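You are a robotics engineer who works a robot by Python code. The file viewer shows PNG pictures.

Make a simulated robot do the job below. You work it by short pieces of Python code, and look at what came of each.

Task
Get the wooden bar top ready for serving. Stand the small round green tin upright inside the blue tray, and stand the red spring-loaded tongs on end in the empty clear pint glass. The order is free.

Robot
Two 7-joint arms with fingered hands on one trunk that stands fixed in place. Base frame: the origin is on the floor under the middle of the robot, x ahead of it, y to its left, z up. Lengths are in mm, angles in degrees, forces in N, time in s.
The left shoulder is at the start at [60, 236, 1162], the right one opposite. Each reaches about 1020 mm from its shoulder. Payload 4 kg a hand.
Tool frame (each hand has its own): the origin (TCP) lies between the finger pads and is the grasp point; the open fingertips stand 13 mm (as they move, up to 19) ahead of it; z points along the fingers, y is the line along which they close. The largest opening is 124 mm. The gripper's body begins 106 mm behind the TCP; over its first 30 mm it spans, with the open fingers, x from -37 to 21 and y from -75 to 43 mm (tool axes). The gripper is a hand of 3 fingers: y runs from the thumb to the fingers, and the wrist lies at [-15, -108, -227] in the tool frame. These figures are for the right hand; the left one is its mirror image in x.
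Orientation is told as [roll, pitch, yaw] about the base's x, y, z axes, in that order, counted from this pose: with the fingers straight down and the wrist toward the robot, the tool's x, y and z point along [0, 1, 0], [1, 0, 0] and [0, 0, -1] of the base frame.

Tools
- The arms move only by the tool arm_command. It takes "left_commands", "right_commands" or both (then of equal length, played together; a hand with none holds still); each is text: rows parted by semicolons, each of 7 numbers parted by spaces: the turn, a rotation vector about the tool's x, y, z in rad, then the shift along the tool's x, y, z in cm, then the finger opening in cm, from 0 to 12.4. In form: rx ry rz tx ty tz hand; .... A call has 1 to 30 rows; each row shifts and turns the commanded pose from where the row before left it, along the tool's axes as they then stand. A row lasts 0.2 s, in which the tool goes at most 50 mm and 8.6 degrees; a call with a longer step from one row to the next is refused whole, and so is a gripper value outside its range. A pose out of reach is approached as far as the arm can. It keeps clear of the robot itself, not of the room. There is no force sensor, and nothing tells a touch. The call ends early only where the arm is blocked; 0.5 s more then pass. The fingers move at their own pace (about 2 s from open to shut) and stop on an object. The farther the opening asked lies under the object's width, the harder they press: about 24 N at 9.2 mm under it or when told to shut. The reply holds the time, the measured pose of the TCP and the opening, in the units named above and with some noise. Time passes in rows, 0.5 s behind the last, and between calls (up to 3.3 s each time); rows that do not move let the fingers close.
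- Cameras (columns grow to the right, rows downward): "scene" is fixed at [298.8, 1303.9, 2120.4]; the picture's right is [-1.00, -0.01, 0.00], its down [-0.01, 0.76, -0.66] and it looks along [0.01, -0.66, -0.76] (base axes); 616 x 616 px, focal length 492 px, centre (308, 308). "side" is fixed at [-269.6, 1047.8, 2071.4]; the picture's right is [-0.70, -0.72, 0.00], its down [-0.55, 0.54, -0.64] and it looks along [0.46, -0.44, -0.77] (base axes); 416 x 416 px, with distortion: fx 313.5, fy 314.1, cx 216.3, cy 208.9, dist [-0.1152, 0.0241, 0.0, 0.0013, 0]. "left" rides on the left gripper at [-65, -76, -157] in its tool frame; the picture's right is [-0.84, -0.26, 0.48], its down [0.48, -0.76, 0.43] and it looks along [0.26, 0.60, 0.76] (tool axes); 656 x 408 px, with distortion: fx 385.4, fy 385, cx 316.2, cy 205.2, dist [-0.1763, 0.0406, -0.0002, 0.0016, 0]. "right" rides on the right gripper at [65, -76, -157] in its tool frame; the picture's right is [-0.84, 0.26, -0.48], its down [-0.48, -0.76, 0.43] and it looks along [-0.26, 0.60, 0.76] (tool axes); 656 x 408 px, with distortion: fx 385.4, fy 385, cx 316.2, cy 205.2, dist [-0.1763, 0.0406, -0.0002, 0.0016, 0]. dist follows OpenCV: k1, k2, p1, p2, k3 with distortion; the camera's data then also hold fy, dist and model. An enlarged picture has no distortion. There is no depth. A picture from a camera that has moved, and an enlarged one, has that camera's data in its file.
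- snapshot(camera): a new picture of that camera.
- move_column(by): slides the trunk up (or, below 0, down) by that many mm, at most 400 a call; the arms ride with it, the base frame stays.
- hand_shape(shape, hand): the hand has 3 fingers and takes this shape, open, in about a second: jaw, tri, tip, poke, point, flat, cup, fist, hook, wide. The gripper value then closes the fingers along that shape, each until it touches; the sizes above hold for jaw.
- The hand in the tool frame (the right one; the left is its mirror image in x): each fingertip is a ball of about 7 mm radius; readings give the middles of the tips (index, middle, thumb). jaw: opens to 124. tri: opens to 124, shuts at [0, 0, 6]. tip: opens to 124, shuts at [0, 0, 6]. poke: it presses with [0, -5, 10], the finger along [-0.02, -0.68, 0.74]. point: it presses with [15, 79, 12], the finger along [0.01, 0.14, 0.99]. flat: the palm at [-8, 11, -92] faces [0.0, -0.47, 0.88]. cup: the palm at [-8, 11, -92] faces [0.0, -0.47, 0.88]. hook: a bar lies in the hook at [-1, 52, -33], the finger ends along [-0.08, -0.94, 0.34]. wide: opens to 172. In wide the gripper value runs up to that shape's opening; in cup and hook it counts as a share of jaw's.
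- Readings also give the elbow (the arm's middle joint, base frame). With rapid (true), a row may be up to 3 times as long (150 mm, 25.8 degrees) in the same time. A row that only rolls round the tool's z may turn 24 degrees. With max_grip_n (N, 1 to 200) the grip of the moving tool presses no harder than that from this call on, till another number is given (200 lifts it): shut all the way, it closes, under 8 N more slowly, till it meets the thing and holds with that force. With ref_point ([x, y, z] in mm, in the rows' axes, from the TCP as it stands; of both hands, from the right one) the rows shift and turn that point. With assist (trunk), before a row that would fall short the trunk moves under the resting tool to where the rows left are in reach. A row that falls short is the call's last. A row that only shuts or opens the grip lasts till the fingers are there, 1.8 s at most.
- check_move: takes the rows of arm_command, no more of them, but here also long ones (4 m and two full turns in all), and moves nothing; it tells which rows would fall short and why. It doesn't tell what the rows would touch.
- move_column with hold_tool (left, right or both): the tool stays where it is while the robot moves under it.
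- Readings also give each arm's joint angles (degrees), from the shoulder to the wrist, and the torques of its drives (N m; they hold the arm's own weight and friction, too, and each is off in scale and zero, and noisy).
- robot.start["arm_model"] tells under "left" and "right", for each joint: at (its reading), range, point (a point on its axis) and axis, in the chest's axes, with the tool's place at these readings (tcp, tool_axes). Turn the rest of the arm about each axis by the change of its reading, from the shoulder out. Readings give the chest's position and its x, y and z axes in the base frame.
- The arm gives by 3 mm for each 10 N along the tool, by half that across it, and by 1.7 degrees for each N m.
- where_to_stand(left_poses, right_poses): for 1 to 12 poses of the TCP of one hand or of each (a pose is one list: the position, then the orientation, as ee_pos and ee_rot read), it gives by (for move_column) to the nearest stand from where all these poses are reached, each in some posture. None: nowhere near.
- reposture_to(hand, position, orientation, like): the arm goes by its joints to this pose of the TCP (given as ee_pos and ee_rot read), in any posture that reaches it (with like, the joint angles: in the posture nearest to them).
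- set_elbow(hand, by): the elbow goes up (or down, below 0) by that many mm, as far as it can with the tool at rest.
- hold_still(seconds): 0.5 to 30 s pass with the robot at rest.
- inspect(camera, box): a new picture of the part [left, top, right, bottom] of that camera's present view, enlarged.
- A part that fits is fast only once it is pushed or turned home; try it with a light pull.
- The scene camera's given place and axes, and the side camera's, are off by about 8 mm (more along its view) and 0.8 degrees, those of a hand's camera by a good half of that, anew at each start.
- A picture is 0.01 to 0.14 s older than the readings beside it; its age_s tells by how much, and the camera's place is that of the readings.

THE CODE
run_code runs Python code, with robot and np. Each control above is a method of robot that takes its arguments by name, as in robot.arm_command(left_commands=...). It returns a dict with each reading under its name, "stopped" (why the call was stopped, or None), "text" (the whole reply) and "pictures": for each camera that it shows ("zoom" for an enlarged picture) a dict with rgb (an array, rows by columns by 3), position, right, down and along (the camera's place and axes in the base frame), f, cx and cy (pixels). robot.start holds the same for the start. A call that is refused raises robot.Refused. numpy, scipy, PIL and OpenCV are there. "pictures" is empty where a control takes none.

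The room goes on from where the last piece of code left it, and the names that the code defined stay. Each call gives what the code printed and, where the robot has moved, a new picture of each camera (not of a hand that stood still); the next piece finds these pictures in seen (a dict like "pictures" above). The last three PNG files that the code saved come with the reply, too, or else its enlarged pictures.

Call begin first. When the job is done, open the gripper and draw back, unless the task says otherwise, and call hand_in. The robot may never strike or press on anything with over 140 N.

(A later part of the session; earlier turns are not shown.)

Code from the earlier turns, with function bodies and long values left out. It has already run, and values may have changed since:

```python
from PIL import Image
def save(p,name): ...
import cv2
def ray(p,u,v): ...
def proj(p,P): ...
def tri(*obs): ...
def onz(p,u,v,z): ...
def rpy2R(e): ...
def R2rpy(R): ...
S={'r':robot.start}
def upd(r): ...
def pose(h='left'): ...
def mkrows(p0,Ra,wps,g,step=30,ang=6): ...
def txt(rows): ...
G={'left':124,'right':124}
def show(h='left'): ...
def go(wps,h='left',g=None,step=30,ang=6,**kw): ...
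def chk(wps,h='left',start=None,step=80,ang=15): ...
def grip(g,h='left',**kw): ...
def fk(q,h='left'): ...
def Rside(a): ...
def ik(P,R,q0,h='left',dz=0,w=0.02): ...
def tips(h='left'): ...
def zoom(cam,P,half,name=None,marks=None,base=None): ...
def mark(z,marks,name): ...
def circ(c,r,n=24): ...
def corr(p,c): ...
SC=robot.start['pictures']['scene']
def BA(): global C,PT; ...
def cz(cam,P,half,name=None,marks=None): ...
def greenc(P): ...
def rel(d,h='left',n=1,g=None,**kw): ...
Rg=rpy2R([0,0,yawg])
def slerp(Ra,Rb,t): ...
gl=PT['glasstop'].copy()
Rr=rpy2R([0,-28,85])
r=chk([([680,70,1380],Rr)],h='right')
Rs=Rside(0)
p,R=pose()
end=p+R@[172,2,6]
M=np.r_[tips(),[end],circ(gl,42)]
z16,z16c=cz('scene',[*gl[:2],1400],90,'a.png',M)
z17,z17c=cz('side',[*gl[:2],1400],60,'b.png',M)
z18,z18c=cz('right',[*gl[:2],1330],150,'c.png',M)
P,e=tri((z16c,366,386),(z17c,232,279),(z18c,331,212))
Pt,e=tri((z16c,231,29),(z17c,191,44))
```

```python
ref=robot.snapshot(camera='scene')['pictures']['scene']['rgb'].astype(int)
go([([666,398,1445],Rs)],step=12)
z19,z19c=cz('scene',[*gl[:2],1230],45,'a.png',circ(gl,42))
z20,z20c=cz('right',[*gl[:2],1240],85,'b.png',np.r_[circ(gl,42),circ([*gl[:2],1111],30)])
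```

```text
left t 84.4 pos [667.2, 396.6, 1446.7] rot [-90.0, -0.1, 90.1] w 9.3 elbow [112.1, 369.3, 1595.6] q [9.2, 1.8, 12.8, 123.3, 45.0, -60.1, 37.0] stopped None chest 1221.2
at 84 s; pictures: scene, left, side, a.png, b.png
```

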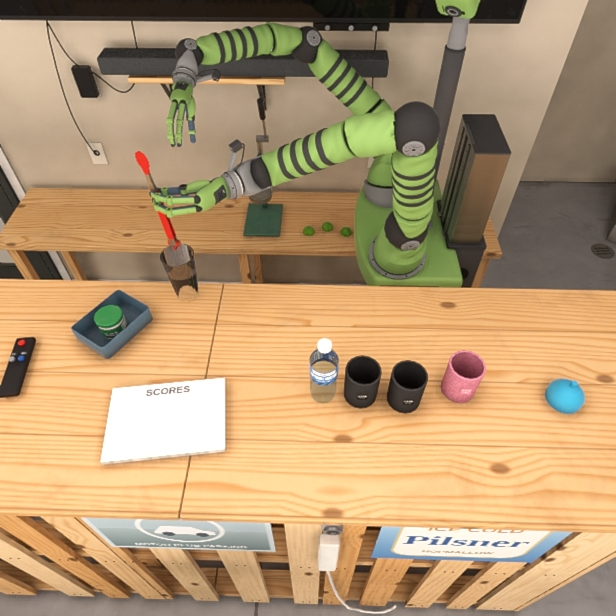

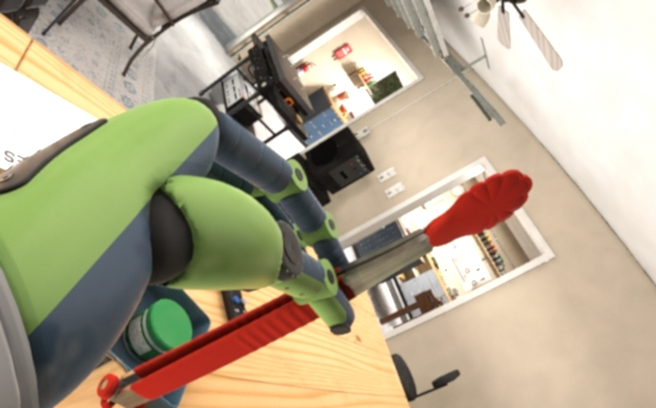

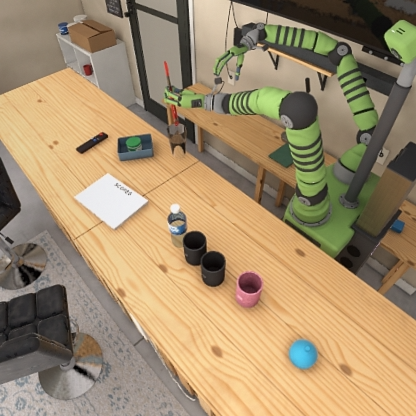

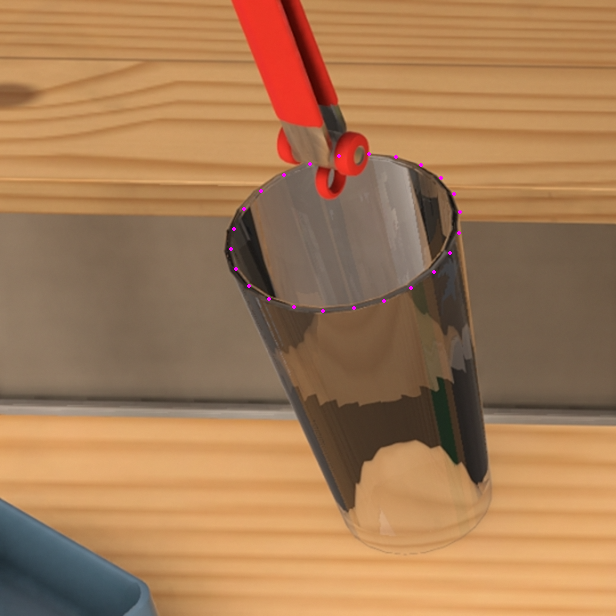

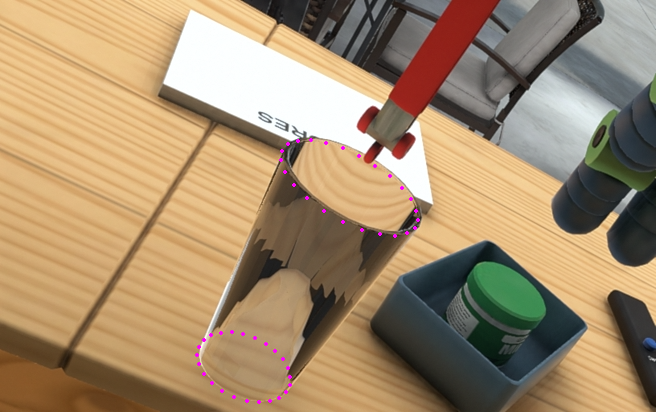

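```python
print(tri((z19c,330,198),(z20c,367,162)))
go([([666,398,1380],Rs)],step=12)
go([([666,398,1316],Rs)],step=10)
print(S['r']['left_joint torques'])
z19,z19c=cz('scene',[*gl[:2],1230],55,'a.png',circ(gl,42))
z20,z20c=cz('right',[*gl[:2],1220],85,'b.png',np.r_[circ(gl,42),circ([*gl[:2],1111],30)])
z21,z21c=cz('left',[*gl[:2],1200],130,'c.png')
```

```text
(array([ 663.2,  396.2, 1274. ]), array([0.9, 0.9]))
left t 86.0 pos [666.6, 397.7, 1379.0] rot [-90.0, 0.3, 89.7] w 9.4 elbow [146.7, 375.7, 1584.7] q [10.8, 6.9, 11.0, 128.3, 37.8, -65.8, 46.5] stopped None chest 1221.2
left t 88.2 pos [665.6, 399.2, 1314.7] rot [-89.9, -0.2, 90.3] w 9.8 elbow [192.0, 387.4, 1567.7] q [12.1, 14.0, 9.3, 131.5, 32.5, -73.7, 53.4] stopped None chest 1221.2
[-4.95, -15.93, 3.51, -6.71, -0.76, -1.2, -0.05]
at 88 s; pictures: scene, left, side, a.png, b.png, c.png
```

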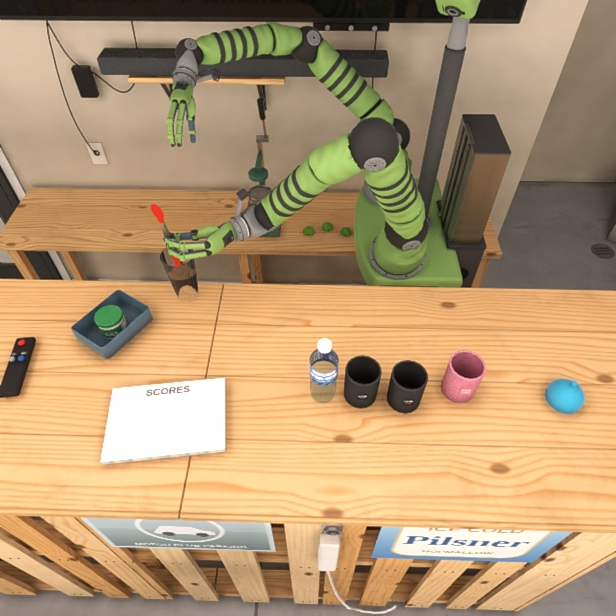

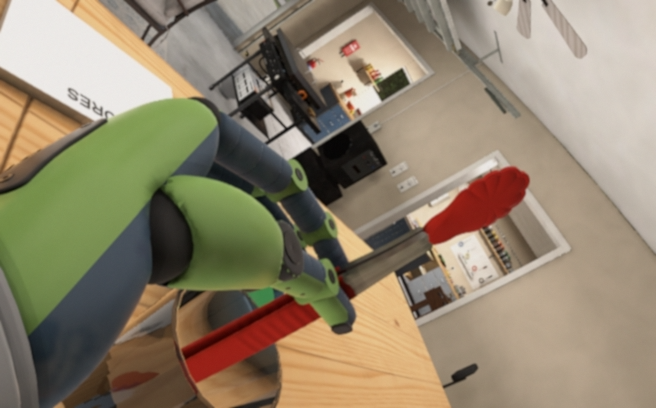

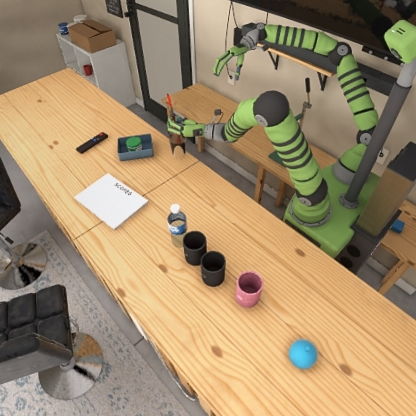

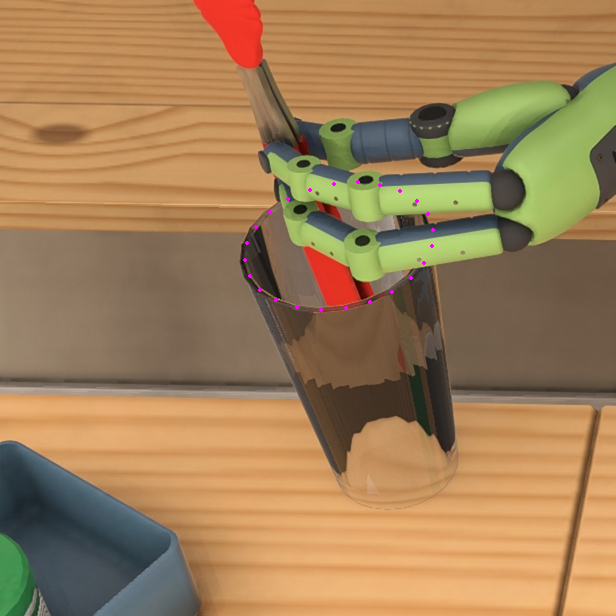

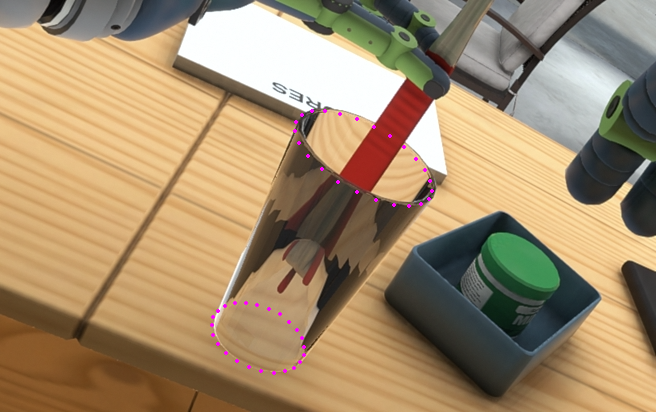

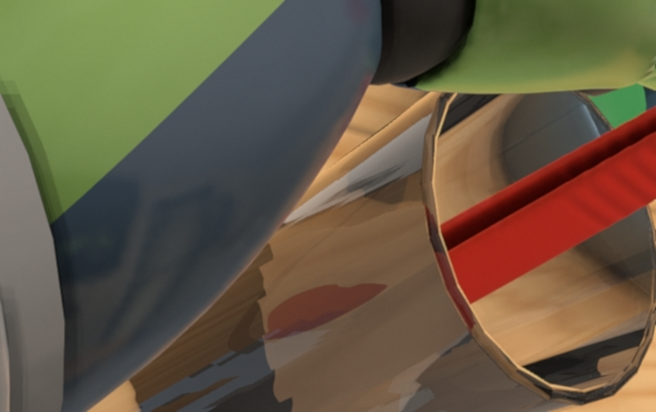

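```python
def tipc():
    im=robot.snapshot(camera='left')['pictures']['left']['rgb'][130:260,440:580].astype(int)
    m=(im[...,0]>im[...,1]*2.2)&(im[...,0]>80)
    n,lab,stt,cen=cv2.connectedComponentsWithStats(m.astype(np.uint8));i=1+np.argmax(stt[1:,4]);return cen[i]+[440,130]
t0=tipc();tq0=np.array(S['r']['left_joint torques']);print(t0)
for i in range(9):
    r=upd(robot.arm_command(left_commands=txt([[0,0,0,0.3,0,0,0]])))
    t=tipc();tq=np.array(r['left_joint torques'])
    print(r['left_ee_pos'],r['left_ee_rot'],np.round(tq-tq0,2).tolist(),t-t0,r['left_fingertips'])
    if np.linalg.norm(t-t0)>3 or (tq-tq0)[1]>2.0: break
z20,z20c=cz('right',[*gl[:2],1220],85,'b.png',np.r_[circ(gl,42),circ([*gl[:2],1111],30)])
```

```text
[483.1 202.1]
[666.1, 397.6, 1312.9] [-89.9, -0.2, 90.2] [0.42, -0.3, -0.28, 0.54, -0.14, -0.21, 0.09] [0.1 1.6] [[-6.9, 13.0, 6.1], [9.7, 12.4, 2.9], [-0.1, -9.6, 7.9]]
[665.4, 399.0, 1309.7] [-89.9, -0.2, 90.3] [-0.25, -0.32, 0.17, -0.07, 0.01, -0.18, 0.0] [0.  1.5] [[-6.9, 13.0, 6.1], [9.7, 12.4, 2.9], [-0.1, -9.6, 7.9]]
[664.9, 397.6, 1307.0] [-89.9, -0.1, 90.2] [0.46, -0.29, -0.33, 0.75, -0.15, -0.21, 0.1] [0.1 1.6] [[-6.9, 13.0, 6.1], [9.7, 12.4, 2.9], [-0.1, -9.6, 7.9]]
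[664.7, 399.5, 1304.5] [-89.9, -0.2, 90.3] [0.46, -0.35, -0.24, 0.81, -0.17, -0.24, 0.1] [0.1 1.6] [[-6.9, 13.0, 6.1], [9.7, 12.4, 2.9], [-0.1, -9.6, 7.9]]
[666.4, 400.7, 1300.7] [-89.9, -0.2, 90.2] [0.27, -0.61, -0.22, 0.31, -0.16, -0.22, 0.08] [0.1 1.5] [[-6.9, 13.0, 6.1], [9.7, 12.4, 2.9], [-0.1, -9.6, 7.9]]
[665.7, 399.0, 1298.5] [-89.9, -0.2, 90.2] [0.34, -0.46, -0.33, 0.92, -0.13, -0.25, 0.07] [0.  1.5] [[-6.9, 13.0, 6.1], [9.7, 12.4, 2.9], [-0.1, -9.6, 7.9]]
[664.3, 399.6, 1293.6] [-89.9, -0.2, 90.2] [0.57, -1.58, -0.37, 0.79, -0.14, -0.12, 0.09] [2.7 5.9] [[-8.2, 10.7, 5.2], [9.7, 12.4, 2.9], [0.7, -9.9, 8.1]]
at 93 s; pictures: scene, left, side, b.png
```

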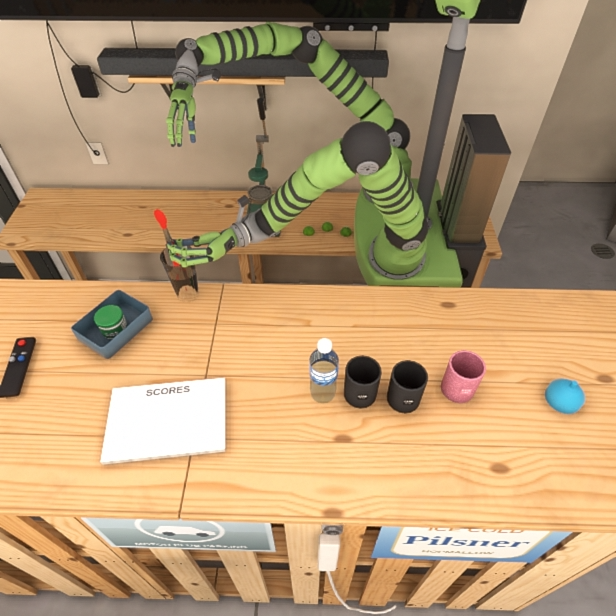

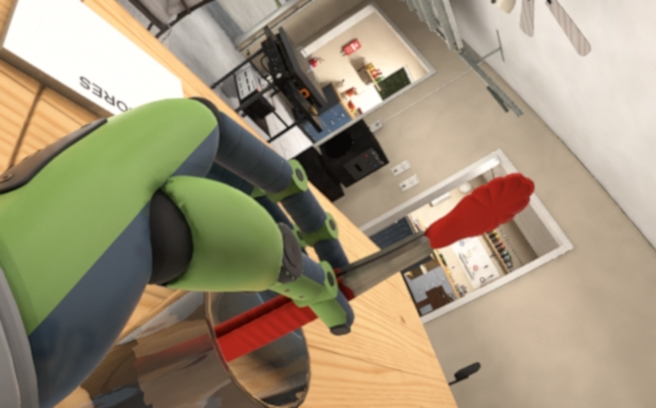

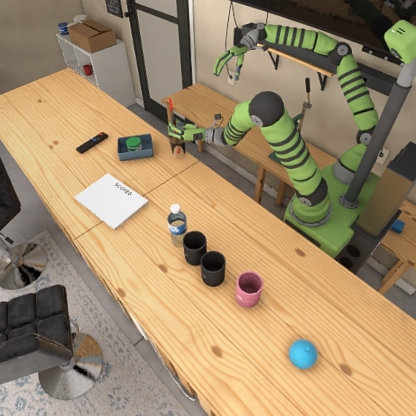

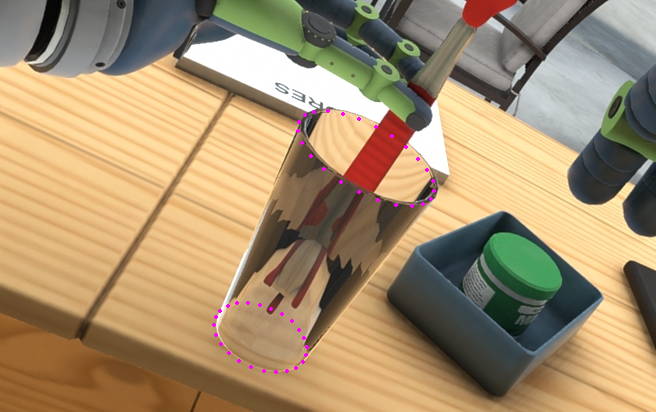

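```python
t1=tipc()
for i in range(3):
    r=upd(robot.arm_command(left_commands=txt([[0,0,0,0.2,0,0,0]])))
    t=tipc();tq=np.array(r['left_joint torques'])
    print(r['left_ee_pos'],r['left_ee_rot'],np.round(tq-tq0,2).tolist(),t-t1,r['left_fingertips'])
    if np.linalg.norm(t-t1)>4 or (tq-tq0)[1]>1.5: break
z20,z20c=cz('right',[*gl[:2],1220],85,'b.png',np.r_[circ(gl,42),circ([*gl[:2],1111],30)])
z21,z21c=cz('left',pose()[0],130,'c.png')
```

```text
[665.6, 398.8, 1293.8] [-89.9, -0.2, 90.2] [0.05, -0.57, -0.31, 0.54, -0.1, -0.25, 0.07] [1.3 2.2] [[-8.2, 10.7, 5.2], [9.7, 12.4, 2.9], [0.7, -9.9, 8.1]]
[666.5, 399.7, 1291.7] [-89.9, -0.2, 90.3] [0.09, -0.81, -0.11, 0.87, -0.09, -0.22, 0.09] [1.4 2.1] [[-8.2, 10.7, 5.2], [9.7, 12.4, 2.9], [0.7, -9.9, 8.1]]
[665.1, 398.0, 1288.4] [-89.9, -0.1, 90.3] [0.33, -0.94, -0.42, 0.94, -0.13, -0.24, 0.09] [0.2 0.4] [[-8.2, 10.7, 5.2], [9.7, 12.4, 2.9], [1.3, -9.3, 7.8]]
at 94 s; pictures: scene, left, side, b.png, c.png
```

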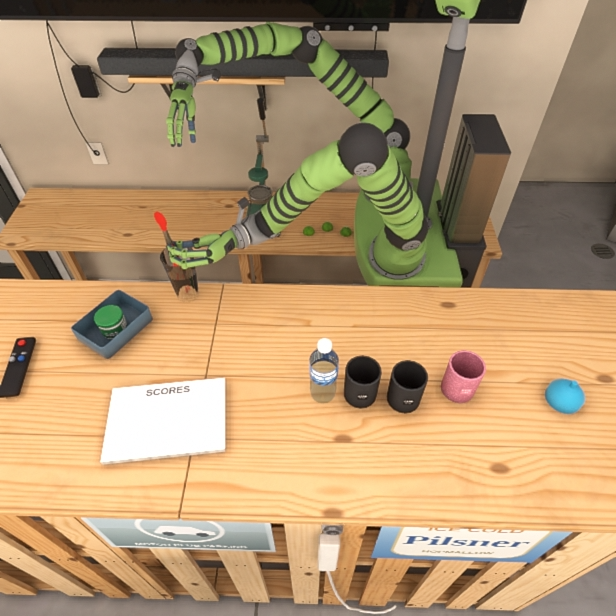

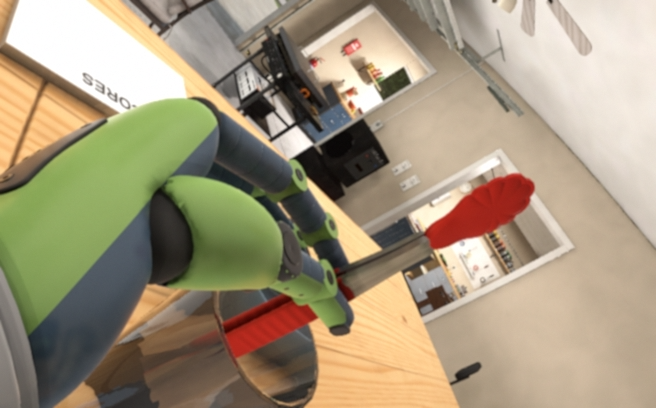

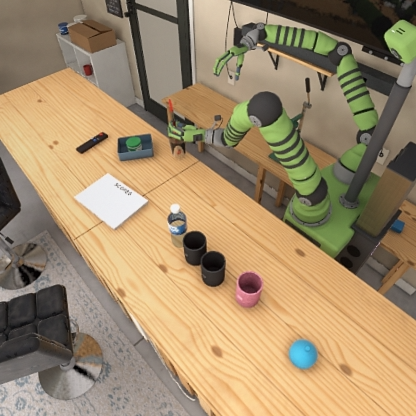

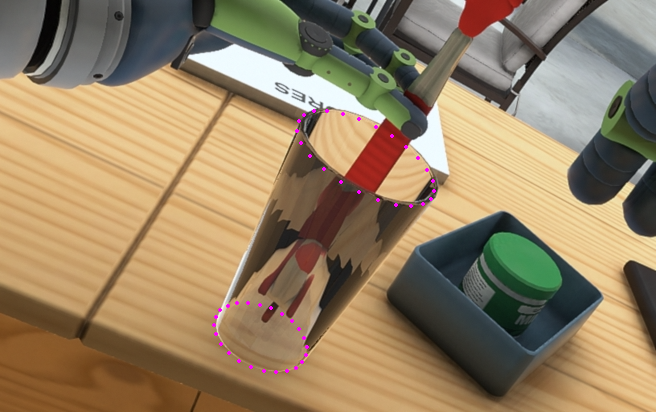

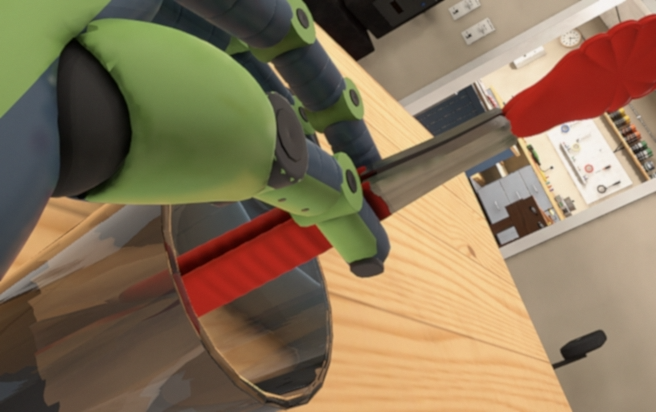

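```python
t1=tipc()
for i in range(3):
    r=upd(robot.arm_command(left_commands=txt([[0,0,0,0.2,0,0,0]])))
    t=tipc();tq=np.array(r['left_joint torques'])
    print(r['left_ee_pos'],r['left_ee_rot'],np.round(tq-tq0,2).tolist(),t-t1,r['left_fingertips'])
    if (t-t1)[0]>3 or (tq-tq0)[1]>0.6: break
z20,z20c=cz('right',[*gl[:2],1220],85,'b.png',np.r_[circ(gl,42),circ([*gl[:2],1111],30)])
z19,z19c=cz('scene',[*gl[:2],1230],55,'a.png',circ(gl,42))
```

```text
[666.7, 398.5, 1287.6] [-89.9, -0.2, 90.3] [-0.19, -0.88, -0.39, 0.48, -0.09, -0.11, 0.0] [ 0. -0.] [[-8.2, 10.7, 5.2], [9.7, 12.4, 2.9], [1.3, -9.3, 7.8]]
[666.0, 397.7, 1284.6] [-89.9, -0.2, 90.3] [0.22, -1.02, -0.31, 1.03, -0.13, -0.25, 0.1] [-1.1 -2.9] [[-7.4, 12.7, 5.3], [9.7, 12.4, 2.9], [-0.2, -9.7, 8.0]]
[665.8, 398.7, 1282.4] [-89.9, -0.2, 90.3] [0.39, -1.78, -0.44, 1.06, -0.12, -0.21, 0.09] [-1.3 -3.3] [[-7.4, 12.7, 5.3], [9.7, 12.4, 2.9], [-0.2, -9.7, 8.0]]
at 96 s; pictures: scene, left, side, b.png, a.png
```

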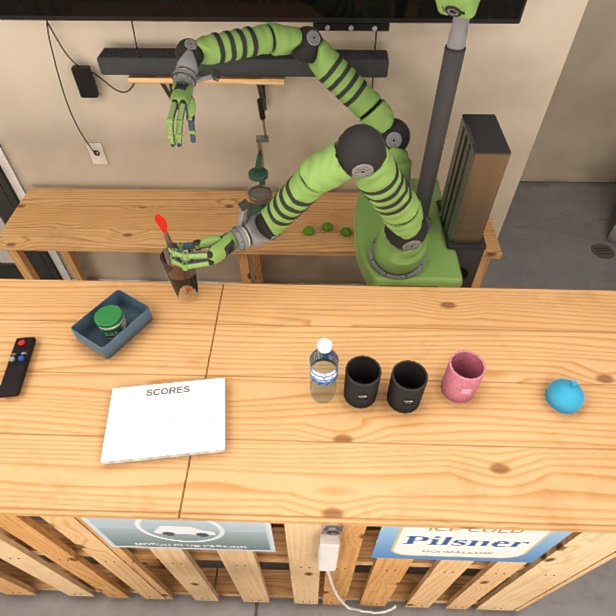

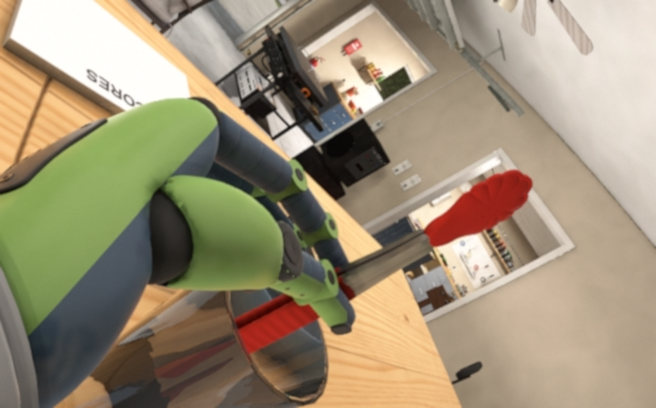

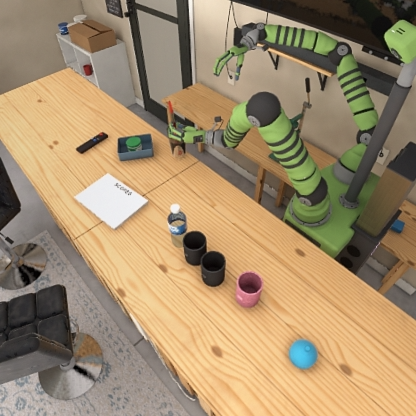

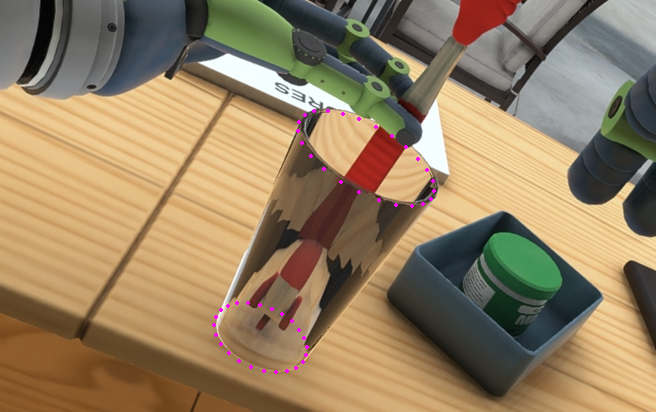

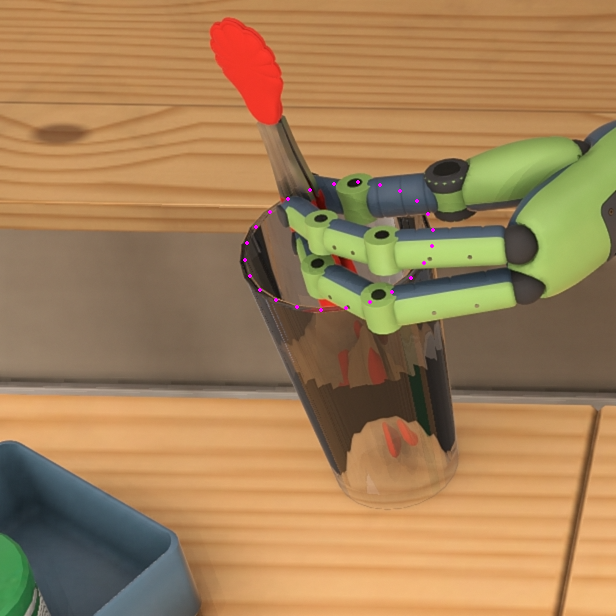

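```python
for g in(16,24,32,40,48):
    G['left']=g
    r=upd(robot.arm_command(left_commands=txt([[0]*6+[g/10]])));print(g,r['left_grip_width'],r['left_fingertips'])
z20,z20c=cz('right',[*gl[:2],1260],120,'b.png',np.r_[circ(gl,42),circ([*gl[:2],1111],30)])
z19,z19c=cz('scene',[*gl[:2],1260],65,'a.png',circ(gl,42))
```

```text
16 18.2 [[-8.1, 16.5, 5.5], [9.8, 16.6, 2.7], [1.3, -15.4, 8.7]]
24 25.7 [[-6.7, 21.3, 5.7], [10.7, 19.9, 4.1], [0.9, -19.6, 8.6]]
32 29.3 [[-7.7, 20.2, 4.1], [8.7, 24.5, 5.1], [0.4, -18.3, 8.7]]
40 40.5 [[-7.6, 26.3, 4.7], [9.8, 27.0, 5.4], [0.9, -27.5, 8.5]]
48 47.0 [[-8.1, 31.0, 5.3], [9.3, 31.1, 5.5], [0.5, -32.2, 6.7]]
at 102 s; pictures: scene, left, side, b.png, a.png
```

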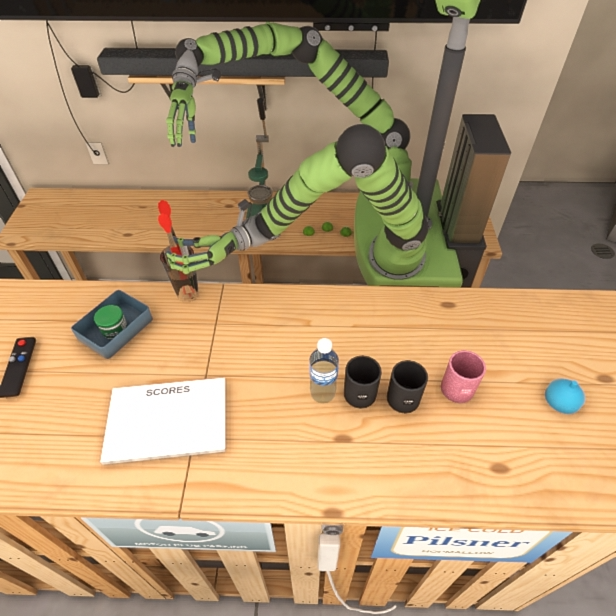

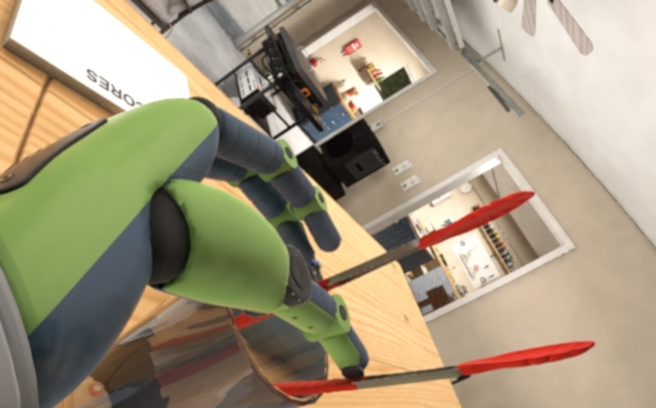

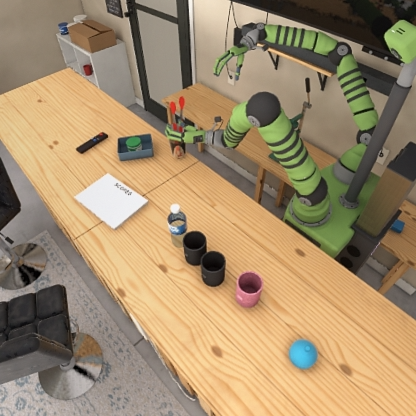

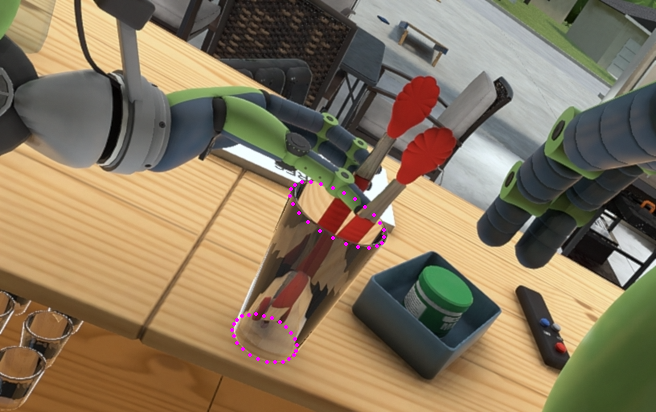

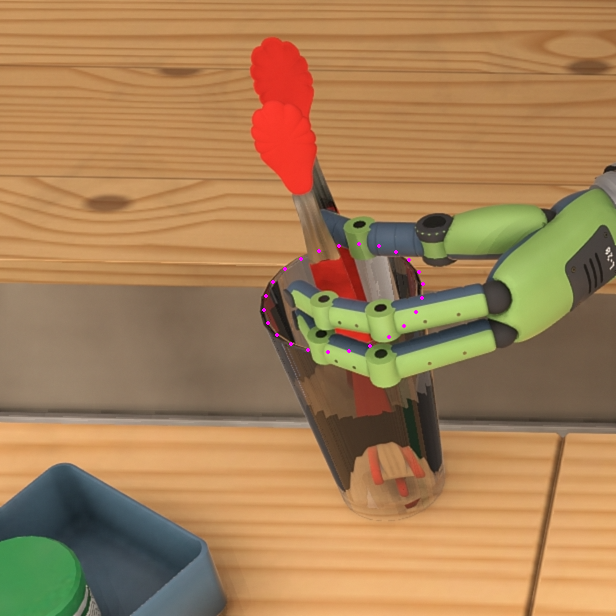

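```python
p,R=pose()
z21,z21c=cz('left',p+[0,-10,0],150,'a.png',tips())
z22,z22c=cz('side',p+[0,0,20],35,'b.png',tips())
z23,z23c=cz('right',p+[0,0,20],70,'c.png',tips())
Lc=corr(seen['left'],C['left'])
for n,o in dict(tA=[(Lc,595,344),(z19c,272,39),(z20c,447,130)],tB=[(Lc,535,194),(z19c,270,102),(z20c,431,78)]).items():
    P,e=tri(*o);print(n,P,e)
print(tips())
```

```text
tA [ 686.7  331.8 1377.9] [0.8 0.  0.8]
tB [ 670.5  394.8 1388.5] [1.4 1.  1.9]
[[ 671.3  429.6 1290.5]
 [ 671.4  429.8 1273.1]
 [ 673.   366.4 1281.7]]
at 102 s; pictures: a.png, b.png, c.png
```

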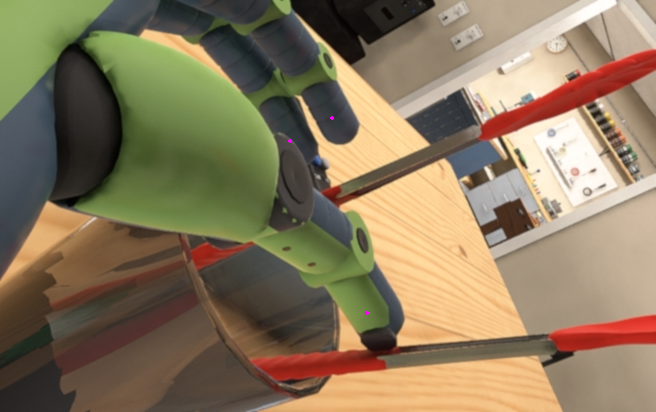

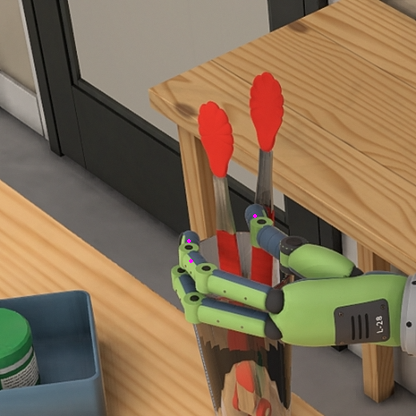

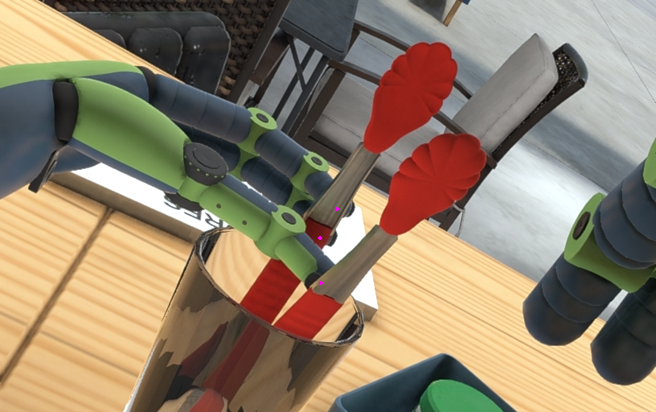

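```python
rel([-2,6,5],n=3)
rel([-30,0,0],n=6)
z22,z22c=cz('side',p+[0,0,0],40,'b.png',tips())
z23,z23c=cz('right',p+[0,0,-10],110,'c.png',tips())
```

```text
left t 102.7 pos [662.7, 404.8, 1288.4] rot [-89.9, -0.2, 90.2] w 47.7 elbow [209.8, 389.8, 1559.3] q [13.2, 17.0, 8.2, 132.5, 29.7, -76.4, 56.4] stopped None chest 1221.2
[-4.4, -16.85, 3.04, -5.51, -0.65, -0.98, -0.08] [[-8.1, 31.0, 5.3], [9.3, 31.1, 5.5], [0.5, -32.2, 6.7]]
left t 104.5 pos [632.8, 404.6, 1287.1] rot [-89.9, -0.2, 90.2] w 47.7 elbow [193.8, 388.5, 1566.7] q [13.6, 14.0, 7.8, 137.4, 29.0, -77.8, 58.1] stopped None chest 1221.2
[-3.75, -15.63, 2.73, -5.04, -0.71, -0.99, -0.06] [[-8.1, 31.0, 5.3], [9.3, 31.1, 5.5], [0.5, -32.2, 6.7]]
at 104 s; pictures: scene, left, side, b.png, c.png
```

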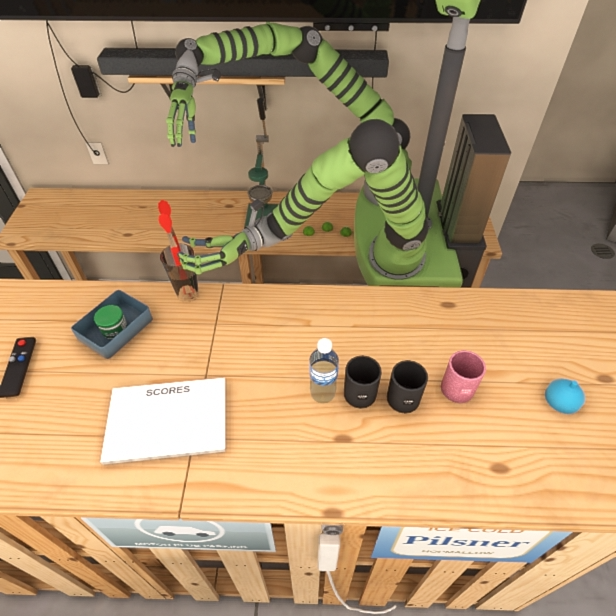

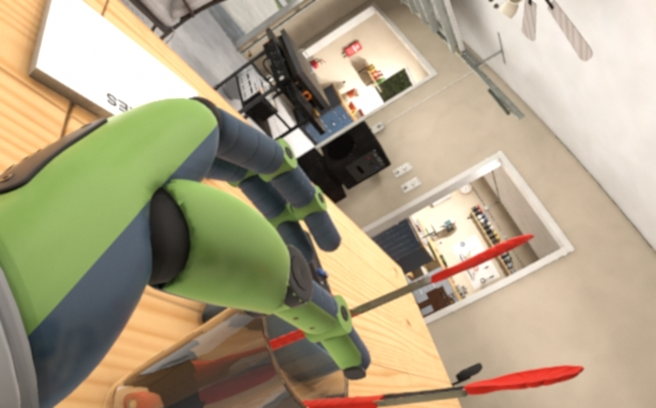

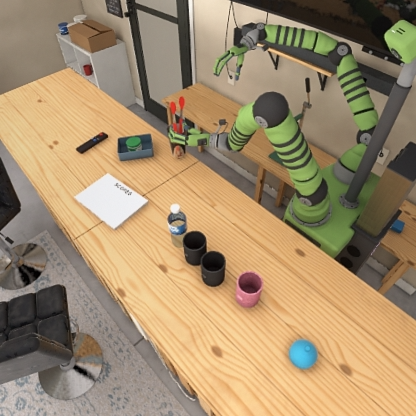

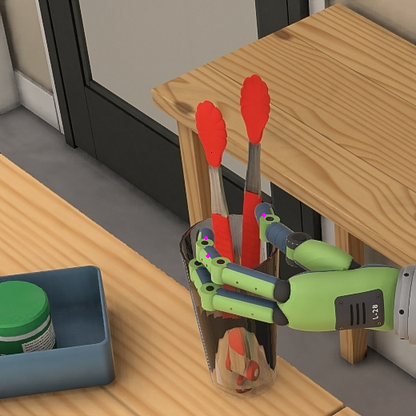

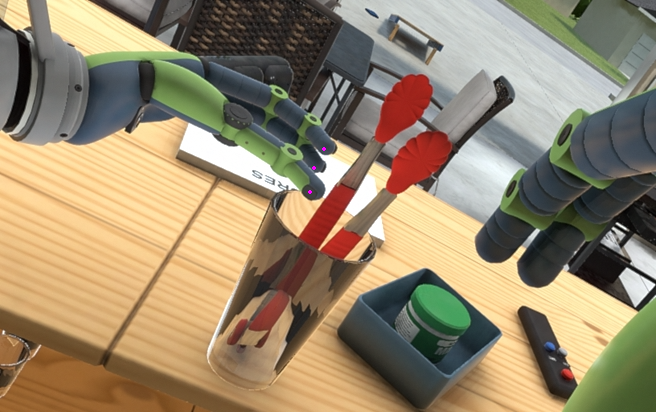

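```python
wps=[([612,412,1330],Rs),([560,470,1470],Rs),([480,520,1540],Rs)]
r=chk(wps)
if 'every row' in r['text']:
    go(wps,step=20);grip(124)
upd(robot.hold_still(seconds=3))
z19,z19c=cz('scene',[730,440,1230],100,'a.png',np.r_[circ(gl,42),[PT['tray%d'%i] for i in(1,2,3,4)]])
z23,z23c=cz('right',[700,420,1250],120,'b.png')
now=robot.snapshot(camera='scene')['pictures']['scene']['rgb']
Image.fromarray(np.clip(np.abs(now.astype(int)-SC['rgb'].astype(int))*3,0,255).astype(np.uint8)).save('c.png')
```

```text
6 every row is in reach
left fingertips at the last pose, as now bent (base frame): [[486.0, 552.0, 1549.0], [486.0, 552.0, 1532.0], [488.0, 489.0, 1541.0]]
left t 108.6 pos [481.2, 520.2, 1541.5] rot [-89.8, -0.2, 89.8] w 47.8 elbow [-103.3, 303.9, 1578.9] q [19.3, -31.3, 0.8, 129.2, 40.3, -25.6, 33.1] stopped None chest 1221.6
left t 114.0 pos [481.2, 520.1, 1541.5] rot [-89.8, -0.2, 89.8] w 117.6 elbow [-103.3, 303.9, 1578.9] q [19.3, -31.3, 0.8, 129.2, 40.2, -25.7, 33.1] stopped None chest 1221.6
[[-8.7, 68.6, 4.5], [8.7, 69.3, 5.2], [0.4, -69.2, 2.2]]
at 121 s; pictures: scene, left, side, a.png, b.png, c.png
```

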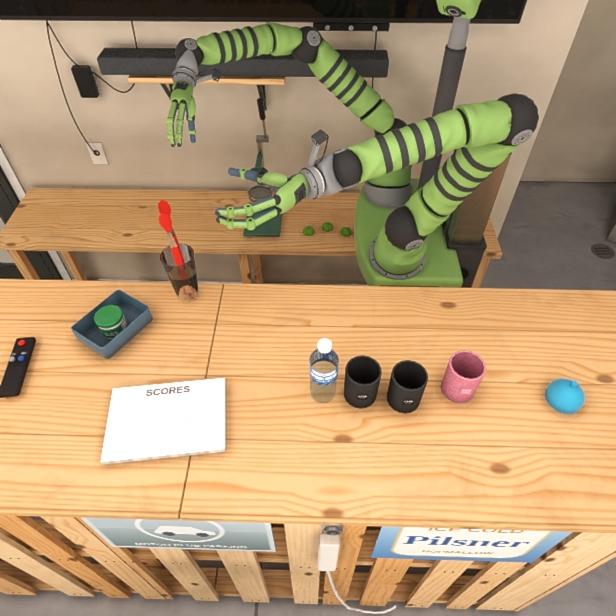

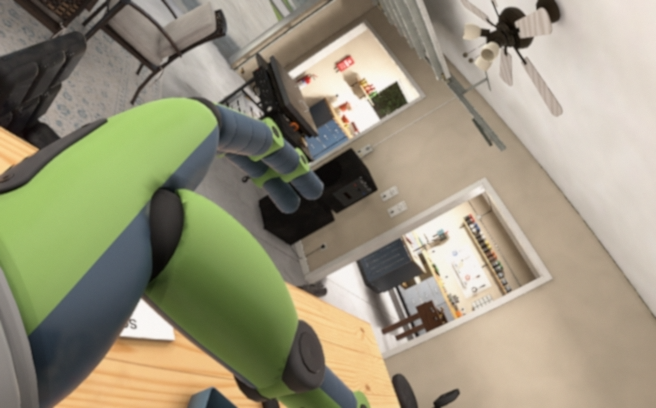

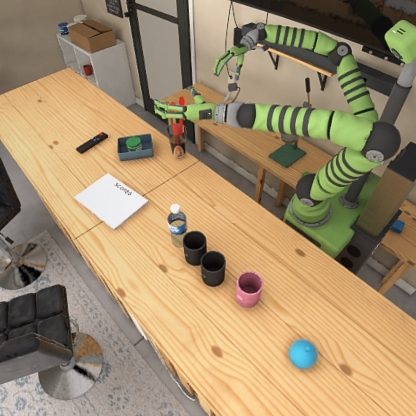

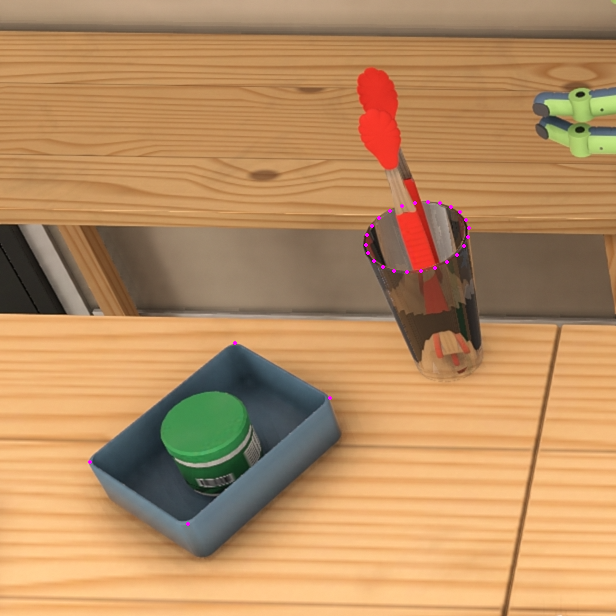

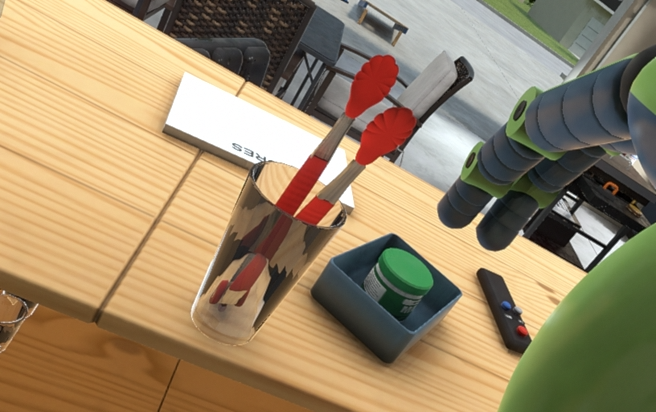

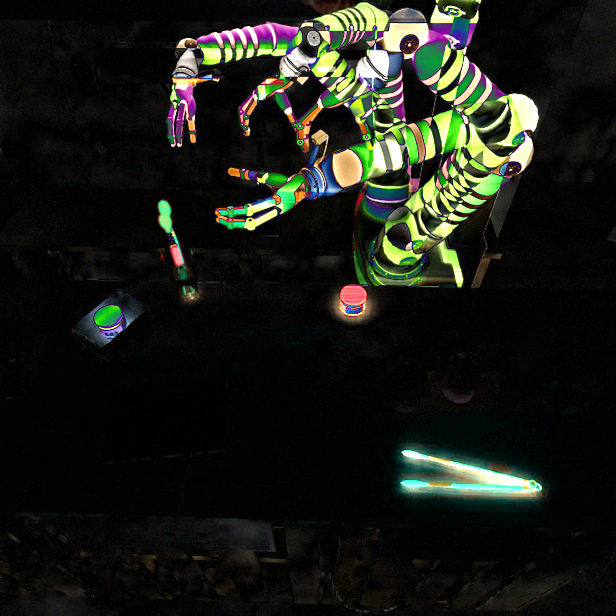

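Request:
hand_in()

```text
Handed in.
```

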